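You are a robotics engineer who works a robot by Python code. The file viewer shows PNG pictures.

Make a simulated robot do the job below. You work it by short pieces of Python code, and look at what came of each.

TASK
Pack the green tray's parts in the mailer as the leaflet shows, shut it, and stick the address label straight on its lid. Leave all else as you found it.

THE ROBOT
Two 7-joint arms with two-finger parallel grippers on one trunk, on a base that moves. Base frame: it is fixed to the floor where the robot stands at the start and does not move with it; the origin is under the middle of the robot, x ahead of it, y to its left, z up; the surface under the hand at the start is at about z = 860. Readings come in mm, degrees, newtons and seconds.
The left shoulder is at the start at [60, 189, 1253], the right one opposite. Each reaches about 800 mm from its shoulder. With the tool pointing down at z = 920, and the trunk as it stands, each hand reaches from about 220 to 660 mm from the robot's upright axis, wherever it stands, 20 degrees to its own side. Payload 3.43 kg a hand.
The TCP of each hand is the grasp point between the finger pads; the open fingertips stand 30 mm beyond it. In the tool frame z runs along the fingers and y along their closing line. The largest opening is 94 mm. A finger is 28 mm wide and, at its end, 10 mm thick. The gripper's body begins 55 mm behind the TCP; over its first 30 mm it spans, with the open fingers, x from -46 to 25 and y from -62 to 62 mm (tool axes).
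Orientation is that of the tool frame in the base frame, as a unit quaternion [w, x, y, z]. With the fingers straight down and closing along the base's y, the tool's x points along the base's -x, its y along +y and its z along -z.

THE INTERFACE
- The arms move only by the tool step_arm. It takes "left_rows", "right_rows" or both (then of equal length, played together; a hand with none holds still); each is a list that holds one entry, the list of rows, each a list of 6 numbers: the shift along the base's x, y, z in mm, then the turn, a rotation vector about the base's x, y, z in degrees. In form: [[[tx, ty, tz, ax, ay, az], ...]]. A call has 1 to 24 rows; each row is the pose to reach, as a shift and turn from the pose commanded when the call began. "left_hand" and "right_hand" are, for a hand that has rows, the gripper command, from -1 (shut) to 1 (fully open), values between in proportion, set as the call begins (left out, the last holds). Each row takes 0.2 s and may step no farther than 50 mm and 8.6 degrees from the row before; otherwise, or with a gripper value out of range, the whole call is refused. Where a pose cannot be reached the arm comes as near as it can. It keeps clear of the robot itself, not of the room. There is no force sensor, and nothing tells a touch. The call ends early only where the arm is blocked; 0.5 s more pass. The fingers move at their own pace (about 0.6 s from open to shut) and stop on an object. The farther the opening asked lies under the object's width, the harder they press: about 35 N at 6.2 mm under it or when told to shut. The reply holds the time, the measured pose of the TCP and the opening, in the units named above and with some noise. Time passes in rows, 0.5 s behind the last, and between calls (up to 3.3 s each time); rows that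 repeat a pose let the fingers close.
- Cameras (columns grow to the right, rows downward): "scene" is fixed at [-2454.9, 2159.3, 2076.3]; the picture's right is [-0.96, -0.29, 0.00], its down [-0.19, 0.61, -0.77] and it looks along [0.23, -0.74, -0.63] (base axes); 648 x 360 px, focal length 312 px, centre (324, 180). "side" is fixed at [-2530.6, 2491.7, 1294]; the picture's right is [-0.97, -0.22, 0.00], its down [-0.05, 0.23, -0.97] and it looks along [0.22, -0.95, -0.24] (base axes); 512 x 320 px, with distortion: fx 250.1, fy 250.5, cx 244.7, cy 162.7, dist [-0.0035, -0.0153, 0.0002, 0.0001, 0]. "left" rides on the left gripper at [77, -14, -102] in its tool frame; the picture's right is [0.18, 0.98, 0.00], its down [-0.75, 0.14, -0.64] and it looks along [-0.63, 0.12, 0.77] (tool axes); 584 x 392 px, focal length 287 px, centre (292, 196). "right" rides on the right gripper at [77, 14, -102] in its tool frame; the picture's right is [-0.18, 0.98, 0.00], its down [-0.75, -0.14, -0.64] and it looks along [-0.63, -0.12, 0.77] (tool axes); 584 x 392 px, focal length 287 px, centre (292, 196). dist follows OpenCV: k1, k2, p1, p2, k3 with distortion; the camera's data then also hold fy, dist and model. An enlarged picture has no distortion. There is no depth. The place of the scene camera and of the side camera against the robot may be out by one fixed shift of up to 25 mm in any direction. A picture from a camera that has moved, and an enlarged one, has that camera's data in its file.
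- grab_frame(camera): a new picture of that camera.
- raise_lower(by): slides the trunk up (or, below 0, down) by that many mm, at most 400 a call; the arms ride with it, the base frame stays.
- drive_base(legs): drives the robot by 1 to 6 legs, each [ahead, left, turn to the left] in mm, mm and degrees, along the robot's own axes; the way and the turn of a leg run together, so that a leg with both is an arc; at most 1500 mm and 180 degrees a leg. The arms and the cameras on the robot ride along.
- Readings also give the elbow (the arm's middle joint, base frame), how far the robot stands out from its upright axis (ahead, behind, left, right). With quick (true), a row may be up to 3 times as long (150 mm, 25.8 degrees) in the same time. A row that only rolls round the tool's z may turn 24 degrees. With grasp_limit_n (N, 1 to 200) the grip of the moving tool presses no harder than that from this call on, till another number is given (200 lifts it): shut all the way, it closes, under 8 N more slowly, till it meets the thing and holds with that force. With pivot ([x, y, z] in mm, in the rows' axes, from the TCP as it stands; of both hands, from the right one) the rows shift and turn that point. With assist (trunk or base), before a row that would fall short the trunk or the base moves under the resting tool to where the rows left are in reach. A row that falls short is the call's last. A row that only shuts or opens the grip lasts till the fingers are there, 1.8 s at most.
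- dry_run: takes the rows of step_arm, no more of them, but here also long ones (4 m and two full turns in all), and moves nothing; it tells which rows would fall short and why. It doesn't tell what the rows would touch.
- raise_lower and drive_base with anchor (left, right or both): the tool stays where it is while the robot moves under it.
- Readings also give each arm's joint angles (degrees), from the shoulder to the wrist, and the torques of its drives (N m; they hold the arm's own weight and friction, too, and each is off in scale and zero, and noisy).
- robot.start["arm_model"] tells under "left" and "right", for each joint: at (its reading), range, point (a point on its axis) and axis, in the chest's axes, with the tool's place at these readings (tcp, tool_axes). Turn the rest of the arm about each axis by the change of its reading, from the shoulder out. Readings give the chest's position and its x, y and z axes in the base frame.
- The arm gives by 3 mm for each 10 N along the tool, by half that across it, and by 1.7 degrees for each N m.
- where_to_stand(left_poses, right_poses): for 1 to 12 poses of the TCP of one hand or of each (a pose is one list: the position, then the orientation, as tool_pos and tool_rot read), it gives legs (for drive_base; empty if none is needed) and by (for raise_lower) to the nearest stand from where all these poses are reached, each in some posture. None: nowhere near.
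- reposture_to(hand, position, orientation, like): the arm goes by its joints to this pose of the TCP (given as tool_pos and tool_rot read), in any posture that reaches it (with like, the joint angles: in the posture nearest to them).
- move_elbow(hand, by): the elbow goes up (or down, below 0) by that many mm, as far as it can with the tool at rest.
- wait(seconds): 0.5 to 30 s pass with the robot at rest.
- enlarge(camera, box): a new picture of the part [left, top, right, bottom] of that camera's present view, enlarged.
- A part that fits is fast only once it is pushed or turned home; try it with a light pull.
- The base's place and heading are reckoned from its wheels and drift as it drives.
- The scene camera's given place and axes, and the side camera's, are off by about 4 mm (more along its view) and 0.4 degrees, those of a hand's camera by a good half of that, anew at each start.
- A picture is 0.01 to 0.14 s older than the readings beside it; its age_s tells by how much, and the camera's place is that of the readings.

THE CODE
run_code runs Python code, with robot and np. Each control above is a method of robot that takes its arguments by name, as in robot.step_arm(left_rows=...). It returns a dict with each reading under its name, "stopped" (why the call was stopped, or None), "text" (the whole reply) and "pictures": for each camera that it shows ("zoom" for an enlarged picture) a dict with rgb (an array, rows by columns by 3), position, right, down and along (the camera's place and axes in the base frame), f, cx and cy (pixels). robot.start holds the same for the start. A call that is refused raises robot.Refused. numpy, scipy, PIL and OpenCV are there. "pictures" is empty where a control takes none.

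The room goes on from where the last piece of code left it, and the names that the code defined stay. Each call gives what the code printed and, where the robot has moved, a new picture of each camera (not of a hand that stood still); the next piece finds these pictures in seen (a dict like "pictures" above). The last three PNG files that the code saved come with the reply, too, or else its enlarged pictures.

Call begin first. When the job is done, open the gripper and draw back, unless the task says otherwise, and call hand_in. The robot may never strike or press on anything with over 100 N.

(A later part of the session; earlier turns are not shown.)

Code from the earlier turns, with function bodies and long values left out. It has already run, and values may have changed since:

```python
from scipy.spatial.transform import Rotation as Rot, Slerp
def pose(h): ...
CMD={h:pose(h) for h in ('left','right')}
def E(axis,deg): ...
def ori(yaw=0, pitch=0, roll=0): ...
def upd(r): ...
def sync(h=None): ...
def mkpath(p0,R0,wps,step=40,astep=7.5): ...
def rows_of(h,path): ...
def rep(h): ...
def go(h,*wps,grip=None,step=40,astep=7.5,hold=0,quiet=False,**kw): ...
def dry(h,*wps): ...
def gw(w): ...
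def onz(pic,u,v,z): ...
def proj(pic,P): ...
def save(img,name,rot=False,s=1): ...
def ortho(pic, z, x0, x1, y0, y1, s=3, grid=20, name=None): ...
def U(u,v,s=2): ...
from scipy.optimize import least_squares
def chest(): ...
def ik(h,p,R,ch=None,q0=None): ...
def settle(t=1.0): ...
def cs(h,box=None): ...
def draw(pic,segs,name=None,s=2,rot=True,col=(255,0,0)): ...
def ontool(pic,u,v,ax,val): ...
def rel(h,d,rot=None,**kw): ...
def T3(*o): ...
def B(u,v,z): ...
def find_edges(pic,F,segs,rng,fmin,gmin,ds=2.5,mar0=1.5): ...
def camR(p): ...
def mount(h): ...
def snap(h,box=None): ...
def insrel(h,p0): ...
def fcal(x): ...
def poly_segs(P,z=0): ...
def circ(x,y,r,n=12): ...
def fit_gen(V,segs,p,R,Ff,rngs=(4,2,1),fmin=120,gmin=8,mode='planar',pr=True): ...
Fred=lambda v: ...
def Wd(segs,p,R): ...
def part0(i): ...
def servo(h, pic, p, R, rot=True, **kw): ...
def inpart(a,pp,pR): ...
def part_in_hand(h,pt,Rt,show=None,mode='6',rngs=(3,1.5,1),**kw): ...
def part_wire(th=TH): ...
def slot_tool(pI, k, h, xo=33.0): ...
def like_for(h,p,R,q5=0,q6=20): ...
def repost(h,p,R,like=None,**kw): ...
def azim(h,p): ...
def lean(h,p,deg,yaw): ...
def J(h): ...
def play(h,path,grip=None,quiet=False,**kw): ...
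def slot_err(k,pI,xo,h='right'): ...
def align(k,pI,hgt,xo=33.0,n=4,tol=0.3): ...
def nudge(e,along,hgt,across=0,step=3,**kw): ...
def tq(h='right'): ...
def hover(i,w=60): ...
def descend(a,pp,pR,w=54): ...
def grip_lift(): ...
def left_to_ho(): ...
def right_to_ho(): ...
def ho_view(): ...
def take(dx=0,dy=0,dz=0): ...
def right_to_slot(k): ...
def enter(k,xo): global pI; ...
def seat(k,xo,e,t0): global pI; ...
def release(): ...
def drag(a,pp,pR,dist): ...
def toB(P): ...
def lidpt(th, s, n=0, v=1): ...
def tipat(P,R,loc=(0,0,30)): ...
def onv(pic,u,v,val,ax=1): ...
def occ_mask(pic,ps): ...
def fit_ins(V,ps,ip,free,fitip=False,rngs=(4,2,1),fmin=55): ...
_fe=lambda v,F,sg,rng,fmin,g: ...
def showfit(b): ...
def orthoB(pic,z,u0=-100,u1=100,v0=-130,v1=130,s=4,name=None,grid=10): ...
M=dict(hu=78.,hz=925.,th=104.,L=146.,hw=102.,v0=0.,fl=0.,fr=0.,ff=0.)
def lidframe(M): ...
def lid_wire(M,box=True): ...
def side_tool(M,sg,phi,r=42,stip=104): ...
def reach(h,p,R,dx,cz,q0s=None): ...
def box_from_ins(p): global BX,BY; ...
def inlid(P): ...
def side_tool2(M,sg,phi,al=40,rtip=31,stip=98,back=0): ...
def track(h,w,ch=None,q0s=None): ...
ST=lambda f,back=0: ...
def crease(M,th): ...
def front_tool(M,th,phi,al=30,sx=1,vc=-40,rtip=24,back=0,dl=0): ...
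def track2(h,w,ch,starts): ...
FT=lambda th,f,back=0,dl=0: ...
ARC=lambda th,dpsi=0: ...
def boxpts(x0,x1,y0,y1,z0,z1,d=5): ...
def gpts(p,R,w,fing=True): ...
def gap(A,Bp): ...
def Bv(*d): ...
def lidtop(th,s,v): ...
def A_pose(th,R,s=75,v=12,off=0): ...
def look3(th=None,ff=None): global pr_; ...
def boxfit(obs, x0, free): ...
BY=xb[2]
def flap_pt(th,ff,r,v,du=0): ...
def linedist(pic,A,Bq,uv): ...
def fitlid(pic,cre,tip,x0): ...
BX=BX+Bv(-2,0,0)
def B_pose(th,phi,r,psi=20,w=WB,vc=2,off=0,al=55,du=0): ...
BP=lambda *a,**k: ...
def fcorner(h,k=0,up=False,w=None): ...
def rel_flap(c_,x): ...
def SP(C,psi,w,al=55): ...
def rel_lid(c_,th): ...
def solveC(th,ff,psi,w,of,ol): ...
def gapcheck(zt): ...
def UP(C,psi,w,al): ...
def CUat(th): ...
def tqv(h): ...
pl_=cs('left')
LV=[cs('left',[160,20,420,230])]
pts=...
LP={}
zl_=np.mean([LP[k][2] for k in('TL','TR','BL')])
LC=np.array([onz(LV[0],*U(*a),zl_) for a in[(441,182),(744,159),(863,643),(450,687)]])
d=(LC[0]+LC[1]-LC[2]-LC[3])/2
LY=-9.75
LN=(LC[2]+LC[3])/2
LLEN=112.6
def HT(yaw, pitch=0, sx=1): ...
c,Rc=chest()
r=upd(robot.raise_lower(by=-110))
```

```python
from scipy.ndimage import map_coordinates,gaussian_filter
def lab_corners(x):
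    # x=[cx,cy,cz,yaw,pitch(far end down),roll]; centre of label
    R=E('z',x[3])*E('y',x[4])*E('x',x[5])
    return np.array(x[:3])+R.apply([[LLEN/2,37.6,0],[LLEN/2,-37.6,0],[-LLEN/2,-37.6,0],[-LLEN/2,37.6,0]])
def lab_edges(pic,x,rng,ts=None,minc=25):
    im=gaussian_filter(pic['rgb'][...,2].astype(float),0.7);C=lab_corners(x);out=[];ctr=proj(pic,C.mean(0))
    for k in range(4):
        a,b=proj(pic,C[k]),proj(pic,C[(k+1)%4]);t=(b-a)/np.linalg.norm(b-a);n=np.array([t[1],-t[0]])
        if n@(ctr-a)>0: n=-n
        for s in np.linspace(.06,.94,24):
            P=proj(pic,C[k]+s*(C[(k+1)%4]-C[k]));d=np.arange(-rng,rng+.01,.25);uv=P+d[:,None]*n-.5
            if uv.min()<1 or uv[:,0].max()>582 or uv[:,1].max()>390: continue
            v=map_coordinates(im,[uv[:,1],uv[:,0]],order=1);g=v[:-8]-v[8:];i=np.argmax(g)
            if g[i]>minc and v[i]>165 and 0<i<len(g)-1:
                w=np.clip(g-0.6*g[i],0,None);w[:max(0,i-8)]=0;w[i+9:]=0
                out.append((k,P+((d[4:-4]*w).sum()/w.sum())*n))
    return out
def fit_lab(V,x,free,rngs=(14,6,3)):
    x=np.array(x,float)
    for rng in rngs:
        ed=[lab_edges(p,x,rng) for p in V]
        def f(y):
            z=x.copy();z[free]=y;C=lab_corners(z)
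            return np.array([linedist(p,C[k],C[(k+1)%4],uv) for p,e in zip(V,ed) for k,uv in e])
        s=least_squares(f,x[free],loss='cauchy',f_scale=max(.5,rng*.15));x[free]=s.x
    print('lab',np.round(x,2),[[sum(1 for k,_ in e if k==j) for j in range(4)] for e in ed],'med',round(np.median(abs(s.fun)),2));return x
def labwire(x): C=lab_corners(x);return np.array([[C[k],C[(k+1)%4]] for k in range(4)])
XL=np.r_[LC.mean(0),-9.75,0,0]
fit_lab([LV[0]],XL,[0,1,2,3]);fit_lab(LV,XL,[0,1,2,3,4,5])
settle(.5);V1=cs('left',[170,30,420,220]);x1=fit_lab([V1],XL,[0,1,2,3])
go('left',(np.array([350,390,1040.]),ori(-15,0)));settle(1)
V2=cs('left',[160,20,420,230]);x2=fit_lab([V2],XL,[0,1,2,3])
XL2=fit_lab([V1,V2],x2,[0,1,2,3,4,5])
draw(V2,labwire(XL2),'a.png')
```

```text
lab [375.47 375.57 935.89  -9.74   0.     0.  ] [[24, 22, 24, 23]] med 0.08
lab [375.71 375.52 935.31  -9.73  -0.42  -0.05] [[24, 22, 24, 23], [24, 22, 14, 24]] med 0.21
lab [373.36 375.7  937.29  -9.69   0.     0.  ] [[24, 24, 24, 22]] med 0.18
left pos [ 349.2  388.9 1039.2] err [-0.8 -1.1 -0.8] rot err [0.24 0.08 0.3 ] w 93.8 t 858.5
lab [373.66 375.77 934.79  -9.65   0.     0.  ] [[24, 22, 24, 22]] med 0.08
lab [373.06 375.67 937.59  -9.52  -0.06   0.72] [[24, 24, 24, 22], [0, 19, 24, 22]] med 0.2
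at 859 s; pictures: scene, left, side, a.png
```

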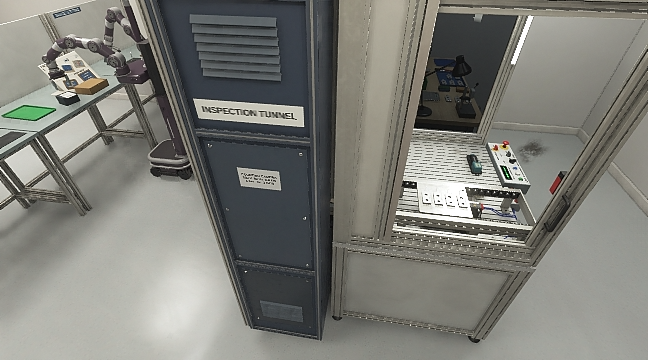

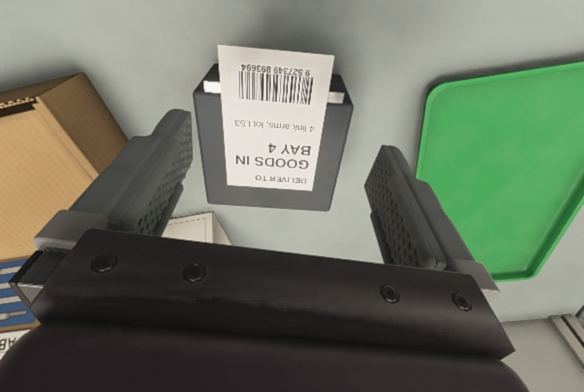

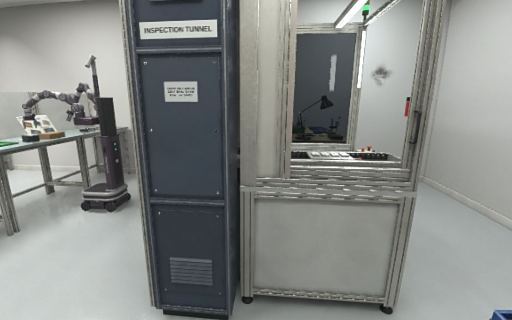

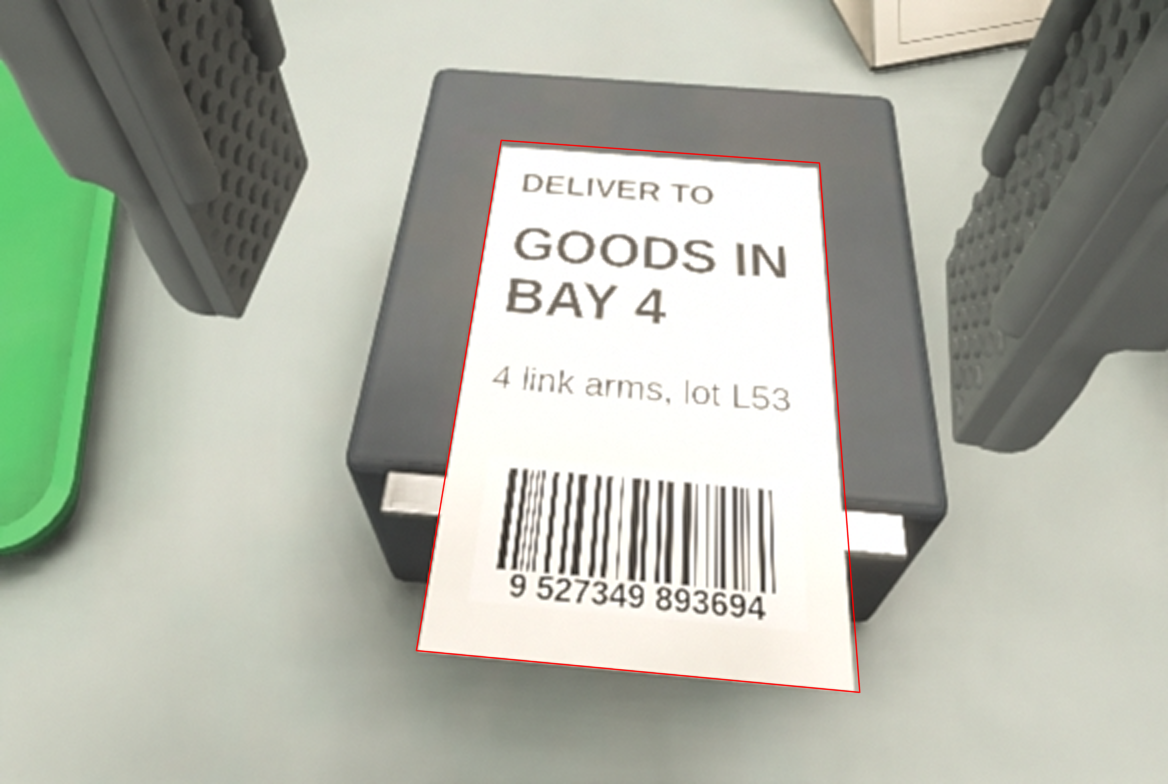

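```python
XL=np.array([373.6,375.7,935.5,-9.67,0,0])
t=(B(-35,14,1130),ori(BY,0))
rel('right',[0,-60,0])
dry('left',(np.array([370,250,1110.]),ori(0,0)),t)
go('left',(np.array([370,250,1110.]),ori(0,0)),t);settle(1);J('left')
pl_=cs('left');draw(pl_,lid_wire(M),'a.png')
orthoB(pl_,924,name='b.png')
```

```text
right pos [ 338.7 -149.3 1078.2] err [-1.1 -1.3 -0.5] rot err [ 0.26 -0.01  0.09] w 93.9 t 860.3
left hand would fall short: row 2, 3 (row 2: joint 3, 6 at its end (1 is at the shoulder); short by 50.0 mm and 5.0 degrees; the last pose is in reach with the trunk moved by 150.0 mm; with assist the robot looks for a place from which the rows are in reach)
STOP None | time: 862.0
left_tool_pos: [361.3, 302.0, 1082.3]
left_tool_rot: [0.001, 0.046, 0.999, 0.001]
left_gripper_width: 93.8
left_joint angles: [3.2, 43.1, 8.5, 72.4, 0.0, 55.8, -16.2]
left_joint torques: [0.27, -19.2, -7.94, -3.18, -0.01, 0.0, -0.09]
left_elbow: [118.6, 253.0, 1415.0]
left hand out of reach, approached as far as the arm can: row 3 (row 3: joint 6 at its end (1 is at the shoulder); short by 19.0 mm and 2.0 degrees)
right_tool_pos: [338.4, -148.8, 1078.9]
right_tool_rot: [0.191, -0.469, 0.856, 0.105]
right_gripper_width: 93.9
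right_joint angles: [16.0, 29.3, 5.7, 111.6, -131.9, -31.5
left pos [ 361.3  302.  1082.3] err [-35.66 197.4  -47.7 ] rot err [  0.12  -0.11 -12.52] w 93.8 t 862.0
left [3.2, 43.1, 8.5, 72.4, 0.0, 55.8, -16.2]
Traceback (most recent call last):
  File "code187", line 6, in <module>
    go('left',(np.array([370,250,1110.]),ori(0,0)),t);settle(1);J('left')
    ~~^^^^^^^^^^^^^^^^^^^^^^^^^^^^^^^^^^^^^^^^^^^^^^^
  File "code3", line 59, in go
    return play(h,path,grip,quiet,**kw)
  File "code59", line 5, in play
    if not S['ok']: J(h); raise RuntimeError('move stopped')
                          ^^^^^^^^^^^^^^^^^^^^^^^^^^^^^^^^^^
RuntimeError: move stopped
at 862 s; pictures: scene, right, left, side
```

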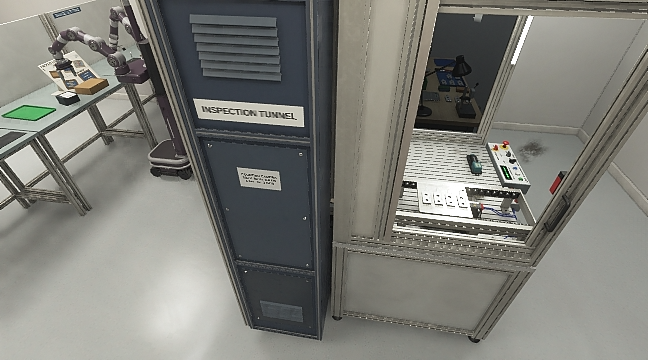

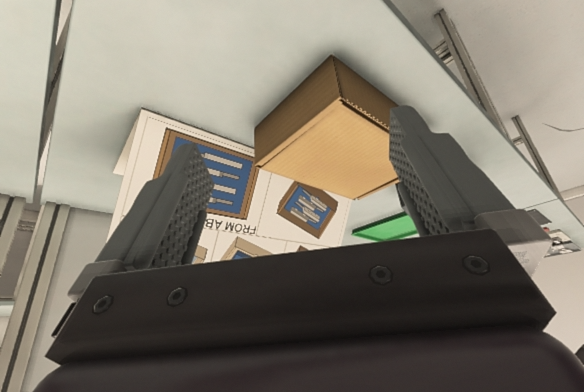

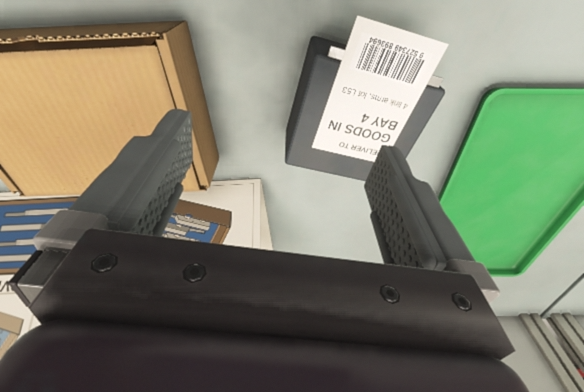

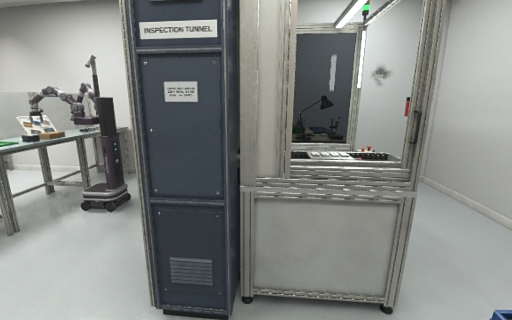

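```python
sync('left')
def sgo(h,*wps,**kw):
    path=mkpath(*CMD[h],wps,60,15)
    r=robot.dry_run(**{h+'_rows':[rows_of(h,path[:24])]})
    if 'every row is in reach' not in r['text']: print(r['text']);raise RuntimeError('dry run failed')
    return go(h,*wps,**kw)
sgo('left',(np.array([345,250,1080.]),ori(0,14)),(B(-85,14,1080),ori(BY,12)));settle(1);J('left')
pl_=cs('left');draw(pl_,lid_wire(M),'a.png')
orthoB(pl_,924,name='b.png')
```

```text
left pos [ 346.3   96.4 1080.2] err [-1.05 -1.9   0.2 ] rot err [-0.06 -0.2   0.01] w 93.8 t 863.8
left [-22.4, 32.0, 15.6, 85.0, -7.4, 36.1, 27.5]
at 865 s; pictures: scene, left, side, a.png, b.png
```

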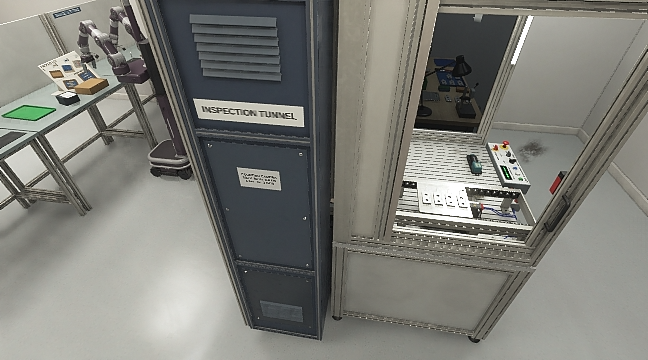

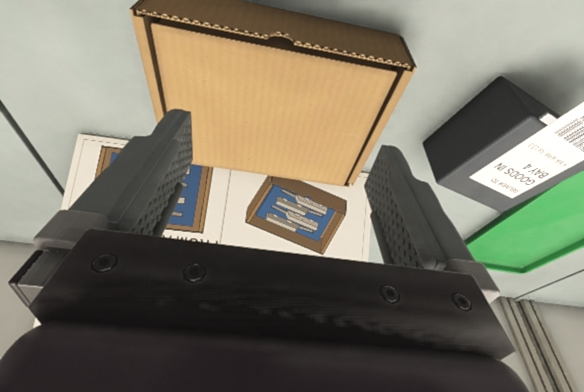

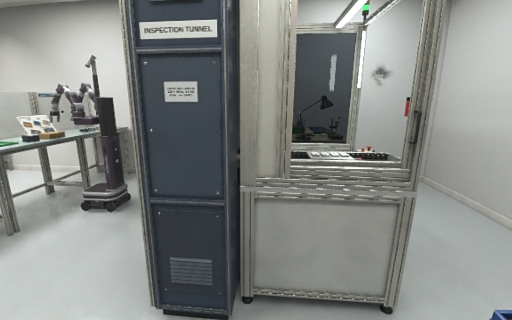

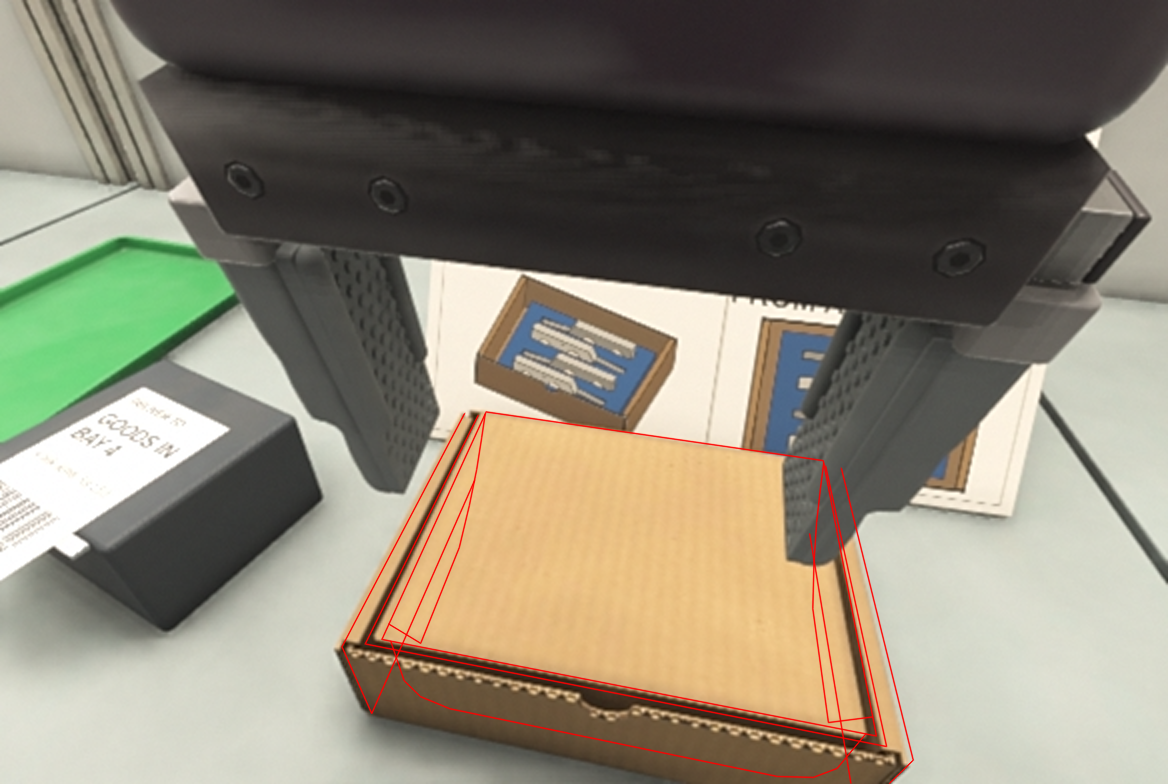

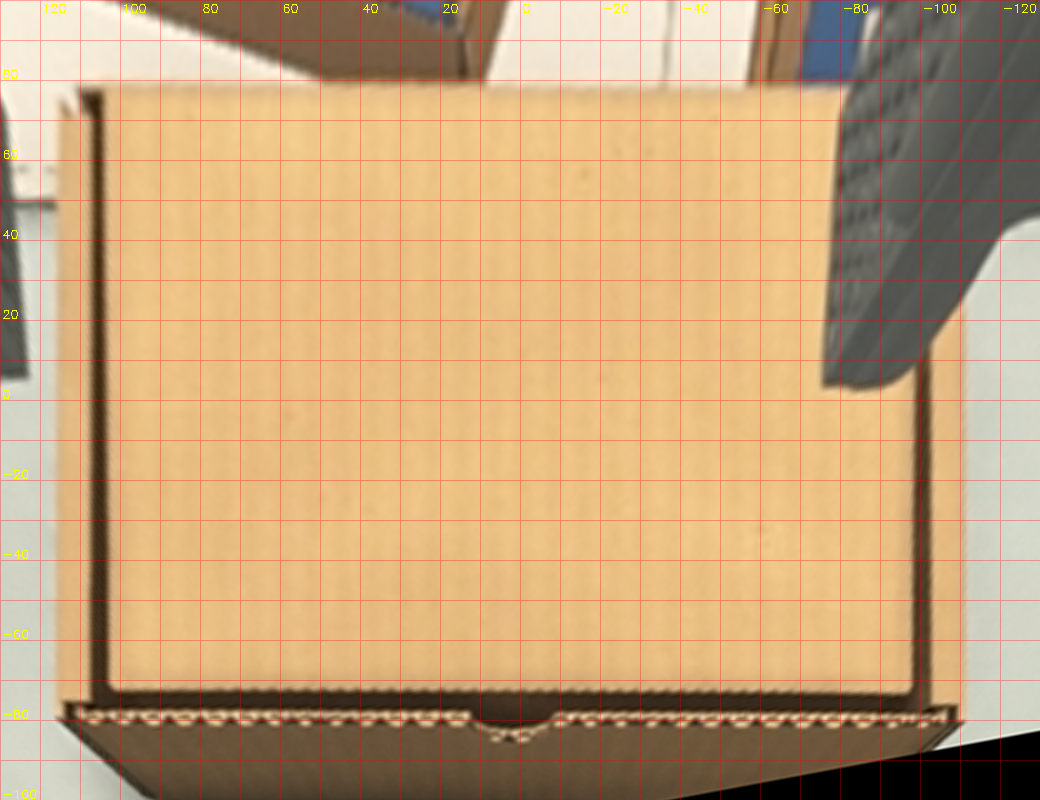

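```python
BX=BX+Bv(-1,2.2,0);BY-=0.2
Rp=HT(XL[3],0,1);LN=XL[:3]-Rp.apply([0,0,LLEN/2]);print(LN)
pf=LN-Rp.apply([0,0,80])+[0,0,130]
qp,e=ik('left',LN-Rp.apply([0,0,11]),Rp,q0=[39,65,38,78,-56,-91,-92]);print(np.round(qp),e)
qf,e=ik('left',pf,Rp,q0=qp);print(pf,np.round(qf),e)
sgo('left',(np.array([230,380,1090.]),ori(0,20)))
repost('left',pf,Rp,like=qf)
dry('left',(LN-Rp.apply([0,0,70]),Rp),(LN-Rp.apply([0,0,11]),Rp),(LN+[0,0,50]-Rp.apply([0,0,11]),Rp),(B(-70,150,990),HT(0,0,1)),(B(-63,0,990),HT(BY,7)),(B(-63,0,940),HT(BY,7)),(B(-110,0,945),HT(BY,7)))
```

```text
[318.1  385.16 935.5 ]
[ 35.  68.  37.  75. -53. -91. -91.] 0.0
[ 239.24  398.59 1065.5 ] [ 46.  40.  40. 103. -64. -92. -93.] 0.0
left pos [ 229.6  378.3 1089.4] err [-0.4 -1.7 -0.6] rot err [-0.23  0.08 -0.04] w 93.8 t 867.0
left pos [ 239.1  398.2 1065.5] err [-0.14 -0.39  0.  ] rot err [-0.33  0.14 -0.2 ] w 93.8 t 870.9
None [45.9, 38.9, 43.9, 100.2, -63.5, -91.3, -92.5]
every row is in reach
at 871 s; pictures: scene, left, side
```

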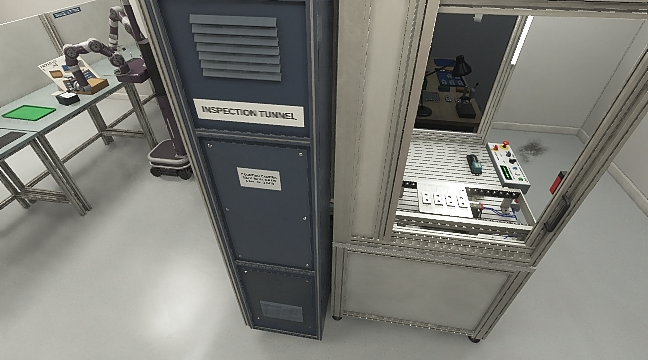

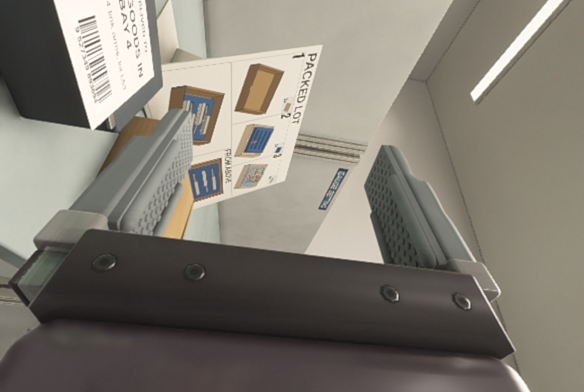

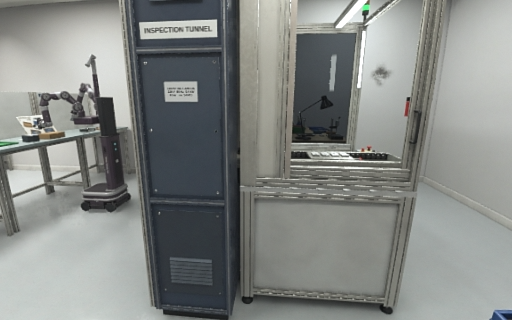

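```python
sgo('left',(LN-Rp.apply([0,0,75]),Rp),(LN-Rp.apply([0,0,45]),Rp),grip=gw(24),step=25)
J('right')
sgo('right',(np.array([330,60,1080.]),ori(60,25)),(np.array([335,250,1020.]),ori(75,30)));settle(1);J('right');rep('left')
pl_=cs('left');pr_=cs('right')
draw(pl_,labwire(XL),'a.png');draw(pr_,labwire(XL),'b.png')
```

```text
left pos [273.8 392.7 935.8] err [ 0.06 -0.02  0.3 ] rot err [ 0.19  0.16 -0.02] w 23.5 t 872.9
right [16.0, 29.9, 6.1, 111.3, -131.0, -31.1, 72.0]
right pos [ 336.2  250.5 1021.1] err [1.2 0.5 1.1] rot err [ 0.01 -0.06 -0.16] w 93.9 t 876.3
right [-31.5, 58.9, -2.3, 79.3, -136.5, -25.0, 107.6]
left pos [273.6 393.8 935.7] err [-0.14  1.08  0.2 ] rot err [0.18 0.04 0.09] w 23.5 t 877.3
at 877 s; pictures: scene, right, left, side, a.png, b.png
```

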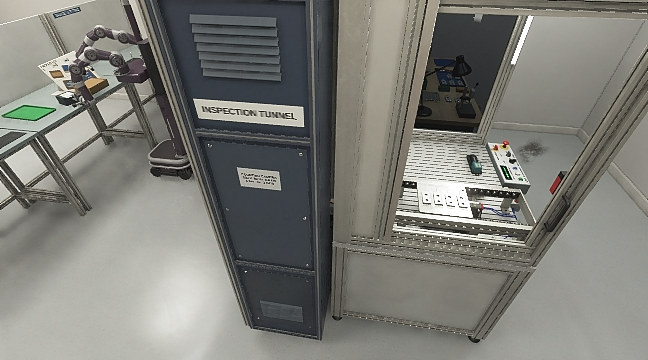

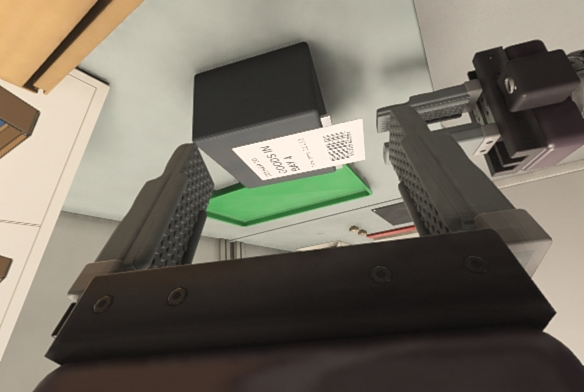

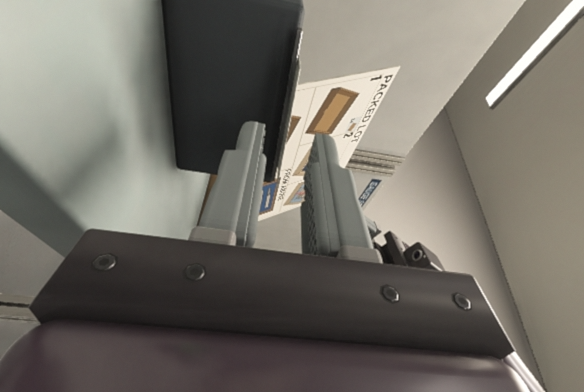

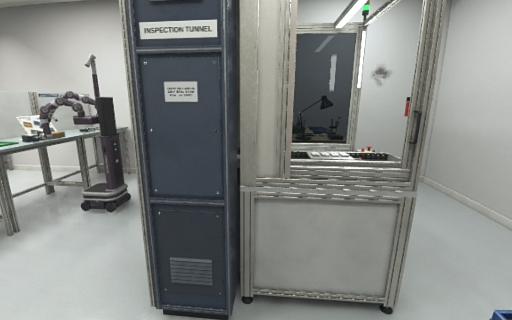

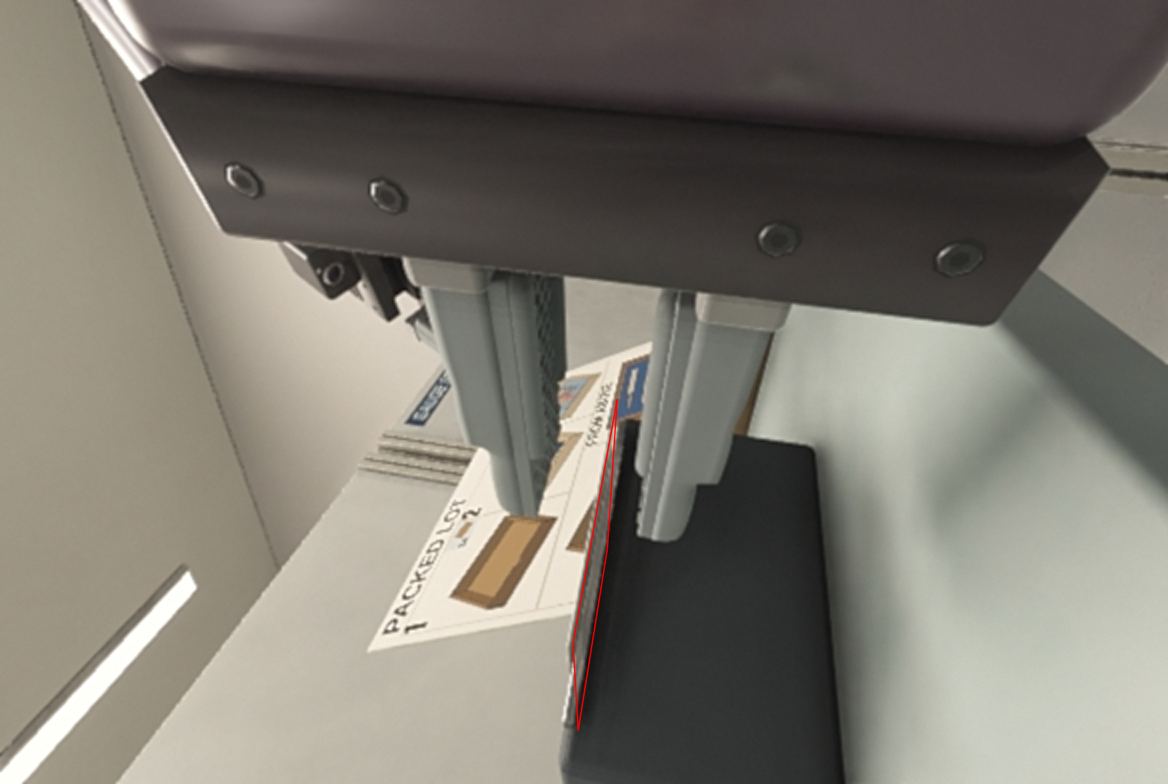

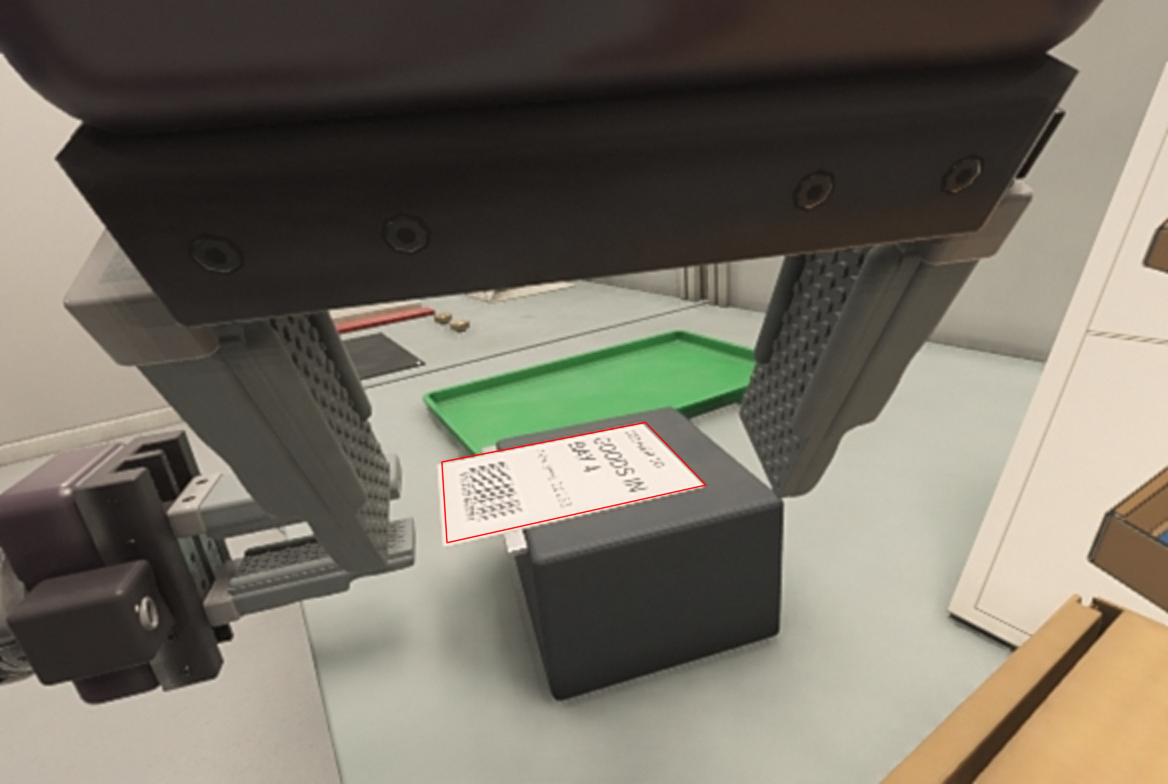

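```python
rel('right',[-22,0,0],quiet=True)
PG=LN-Rp.apply([0,0,10])+[0,0,0.3]
go('left',(PG,Rp),step=8);settle(.7)
zr=cs('right',[230,70,430,210]);save(zr,'a.png',True,2)
zl=cs('left',[200,20,400,240]);save(zl,'b.png',True,2);rep('left')
```

```text
left pos [307.4 386.5 936. ] err [-0.84 -0.34  0.2 ] rot err [0.18 0.04 0.09] w 23.5 t 879.4
left pos [307.4 386.2 935.8] err [-0.84 -0.64  0.  ] rot err [0.18 0.04 0.09] w 23.5 t 880.1
at 880 s; pictures: scene, right, left, side, a.png, b.png
```

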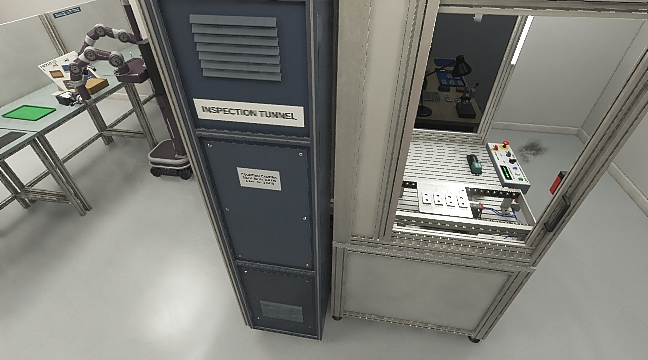

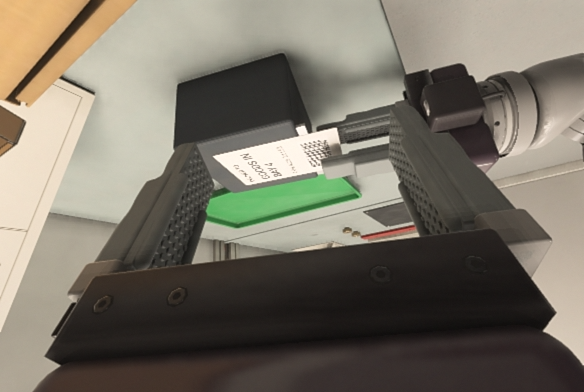

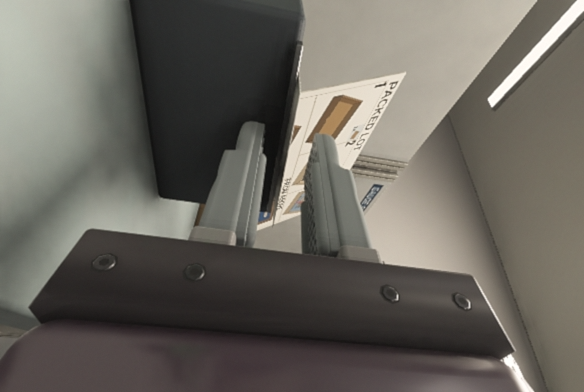

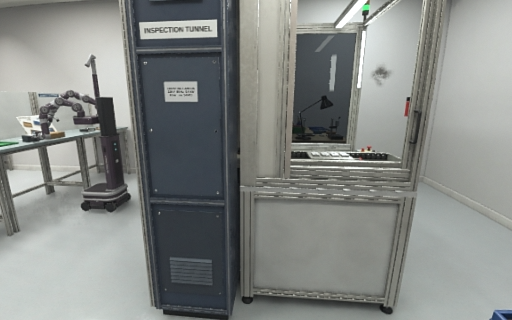

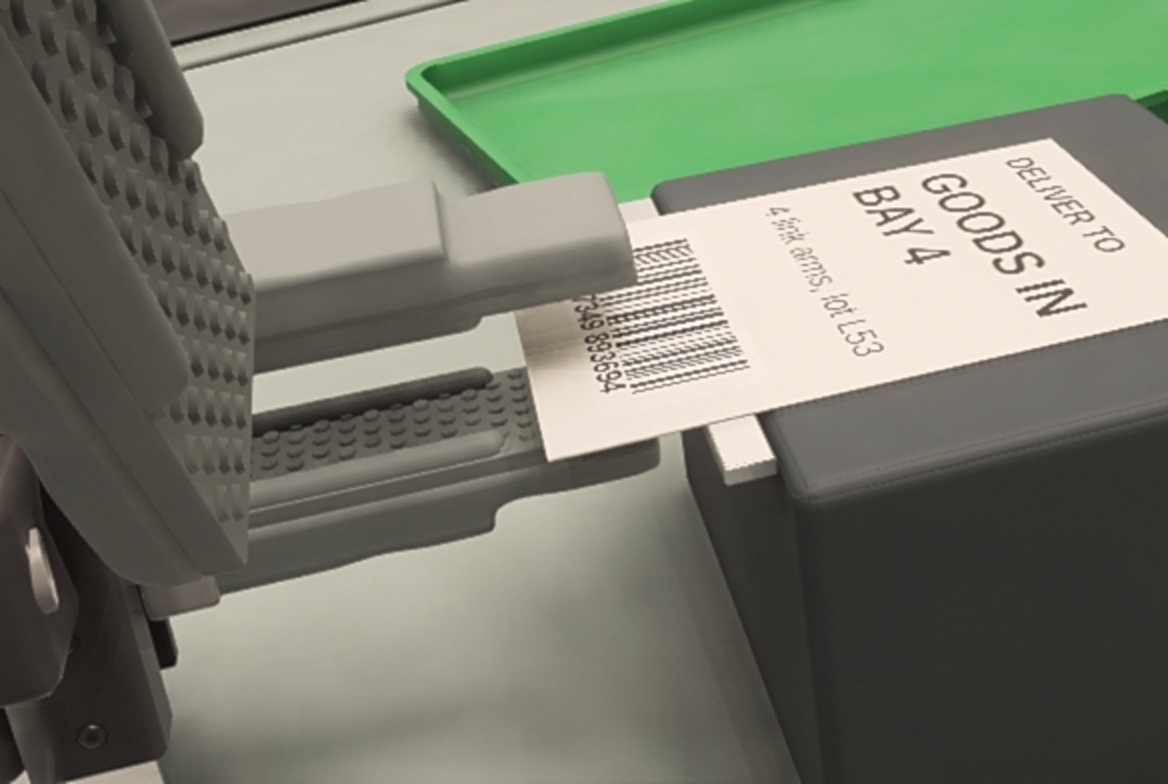

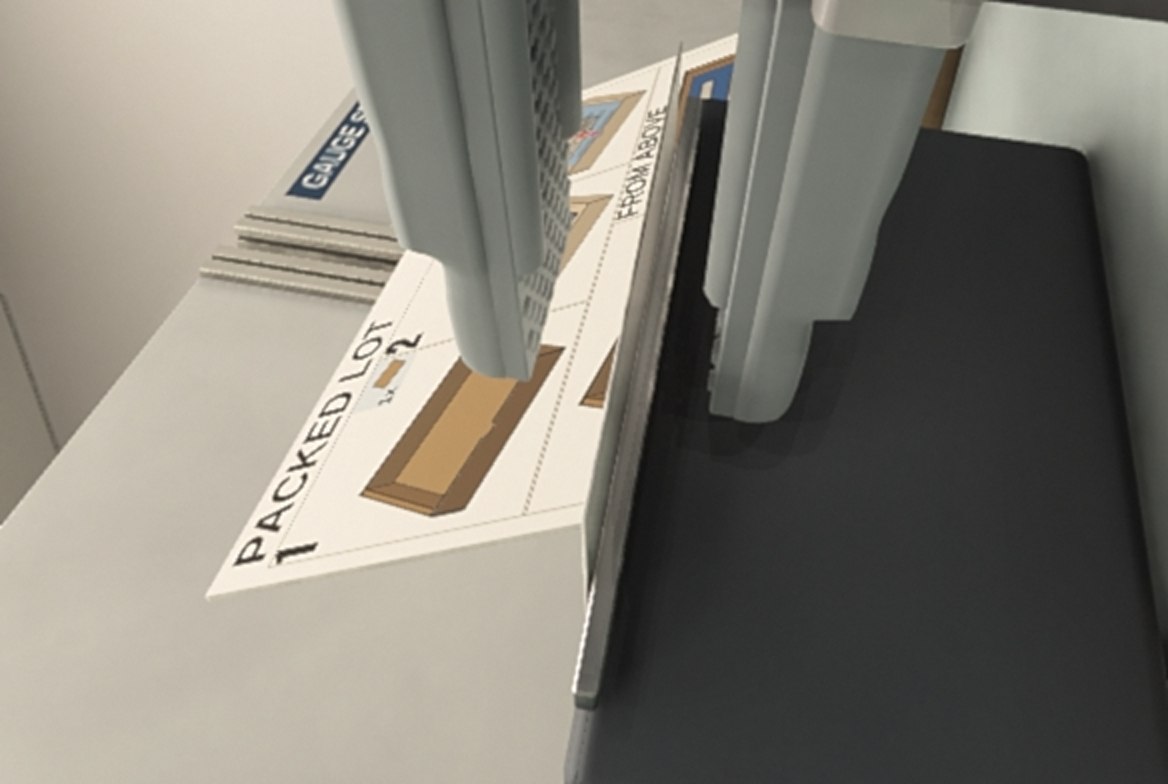

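```python
rel('left',[0,0,0],grip=-1,hold=4,grasp_limit_n=200);settle(.5)
zr=cs('right',[220,70,430,210]);save(zr,'a.png',True,2)
go('left',(PG+[0,0,6]-Rp.apply([0,0,2]),Rp),step=2);settle(.5)
zr=cs('right',[200,60,430,210]);save(zr,'b.png',True,2)
zl=cs('left',[200,20,400,240]);save(zl,'c.png',True,2);rep('left')
```

```text
left pos [307.6 386.  935.5] err [-0.64 -0.84 -0.3 ] rot err [ 0.05 -0.06  0.09] w 0.0 t 881.4
left pos [304.7 386.9 942. ] err [-1.57 -0.27  0.2 ] rot err [ 0.05 -0.06  0.09] w 0.0 t 883.0
left pos [304.8 386.8 941.8] err [-1.47 -0.37  0.  ] rot err [ 0.05 -0.06  0.09] w 0.0 t 883.5
at 884 s; pictures: scene, left, side, a.png, b.png, c.png
```

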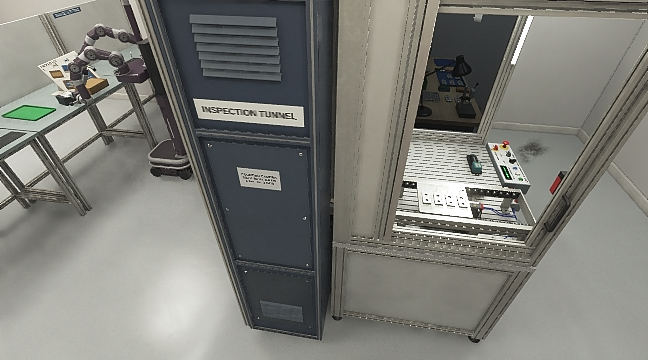

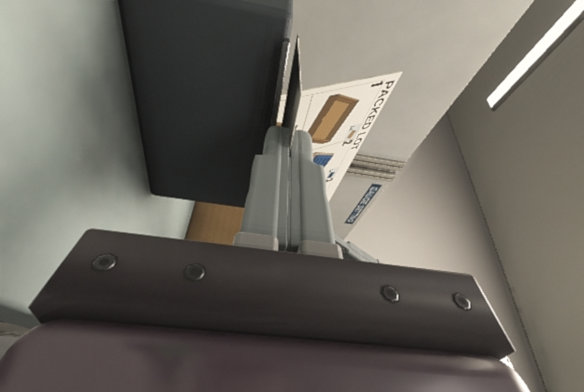

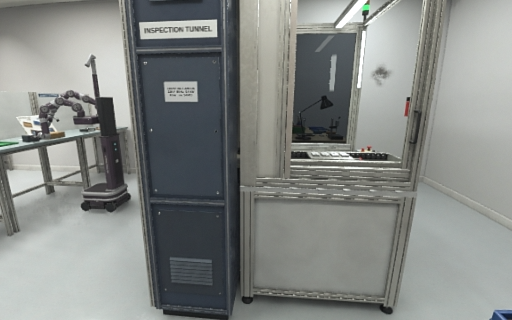

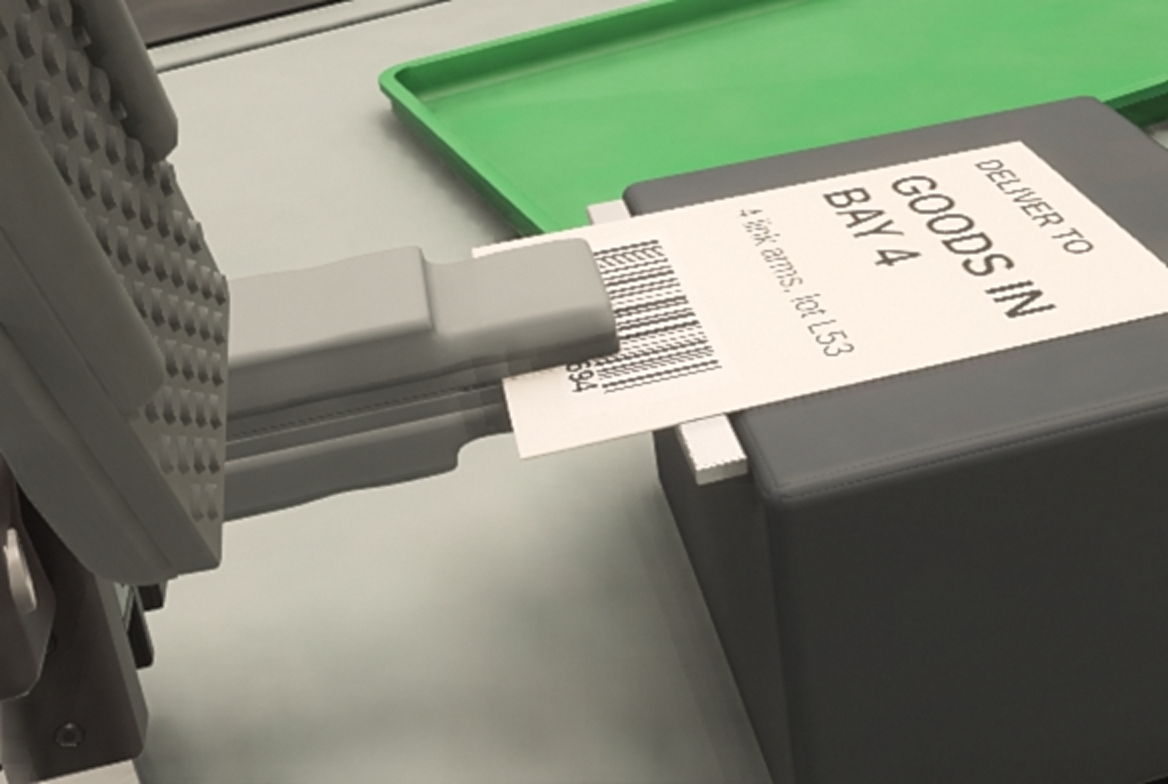

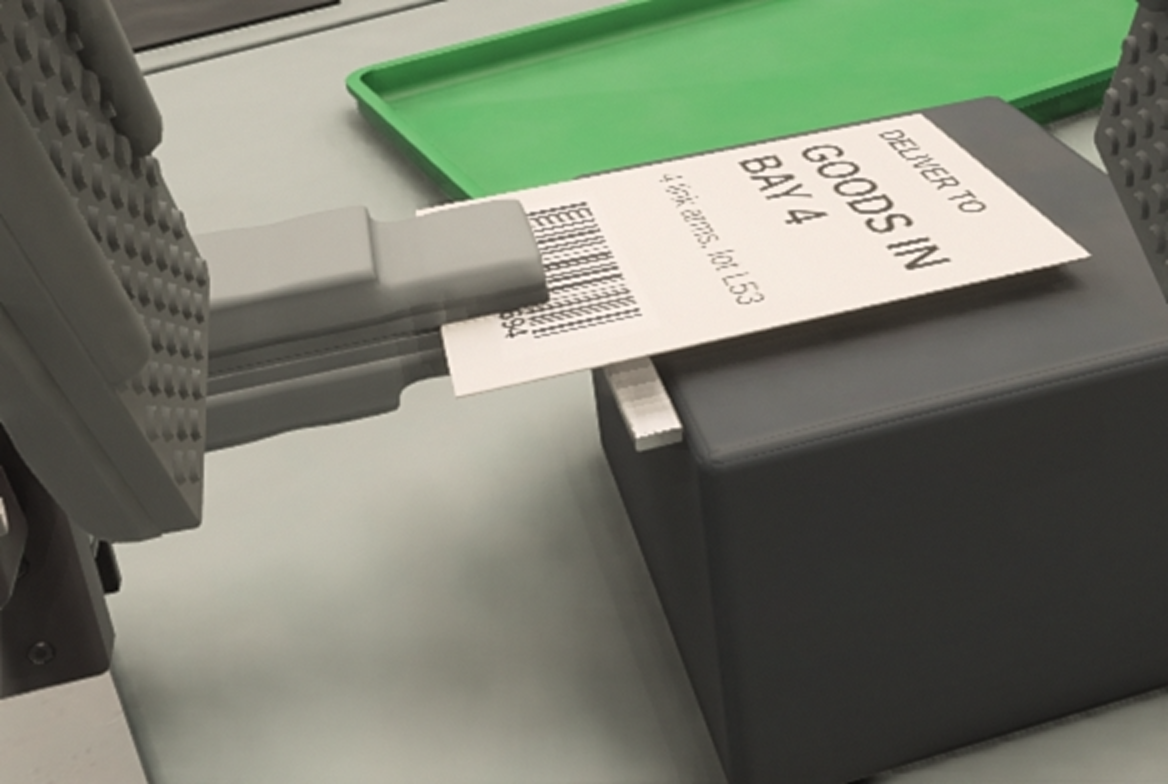

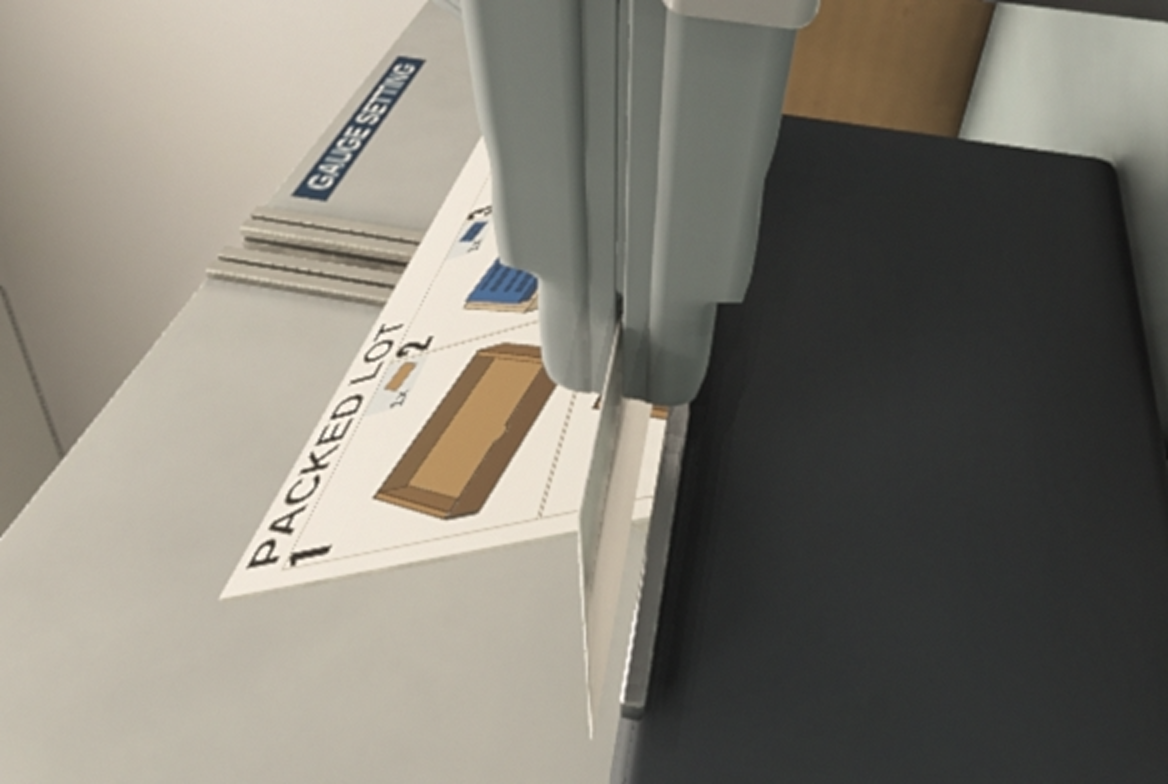

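```python
go('left',(PG+[0,0,45]-Rp.apply([0,0,10]),Rp),step=8);settle(.7)
pr_=cs('right');p,R=pose('left')
x0=np.r_[p+R.apply([0,0,10+LLEN/2]),XL[3],0,0]
draw(pr_,labwire(x0),'a.png')
sgo('right',(np.array([335,200,1070.]),ori(70,25)),(B(-15,-100,1060),ori(BY+70,15)));J('right')
R1=HT(BY,0)
sgo('left',(B(-75,150,985),HT(0,0)),(B(-64,0,975),R1),step=20,astep=3);settle(1);J('left')
pr_=cs('right');p,R=pose('left')
x0=np.r_[p+R.apply([0,0,10+LLEN/2]),BY,0,0]
draw(pr_,np.concatenate([labwire(x0),lid_wire(M)]),'b.png')
```

```text
left pos [299.4 389.1 981.6] err [1.02 0.58 0.8 ] rot err [0.13 0.22 0.27] w 0.0 t 884.8
right pos [ 431.3   -3.7 1059.9] err [ 1.74  0.2  -0.1 ] rot err [ 0.29 -0.04 -0.07] w 93.9 t 887.7
right [-4.8, 54.9, -5.0, 77.5, -161.2, -47.3, 103.2]
left pos [369.3  89.8 975. ] err [0.64 0.47 0.  ] rot err [ 0.24 -0.1  -0.28] w 0.0 t 891.9
left [-33.3, 60.7, 40.1, 78.4, 32.4, -89.6, -90.5]
at 893 s; pictures: scene, right, left, side, a.png, b.png
```

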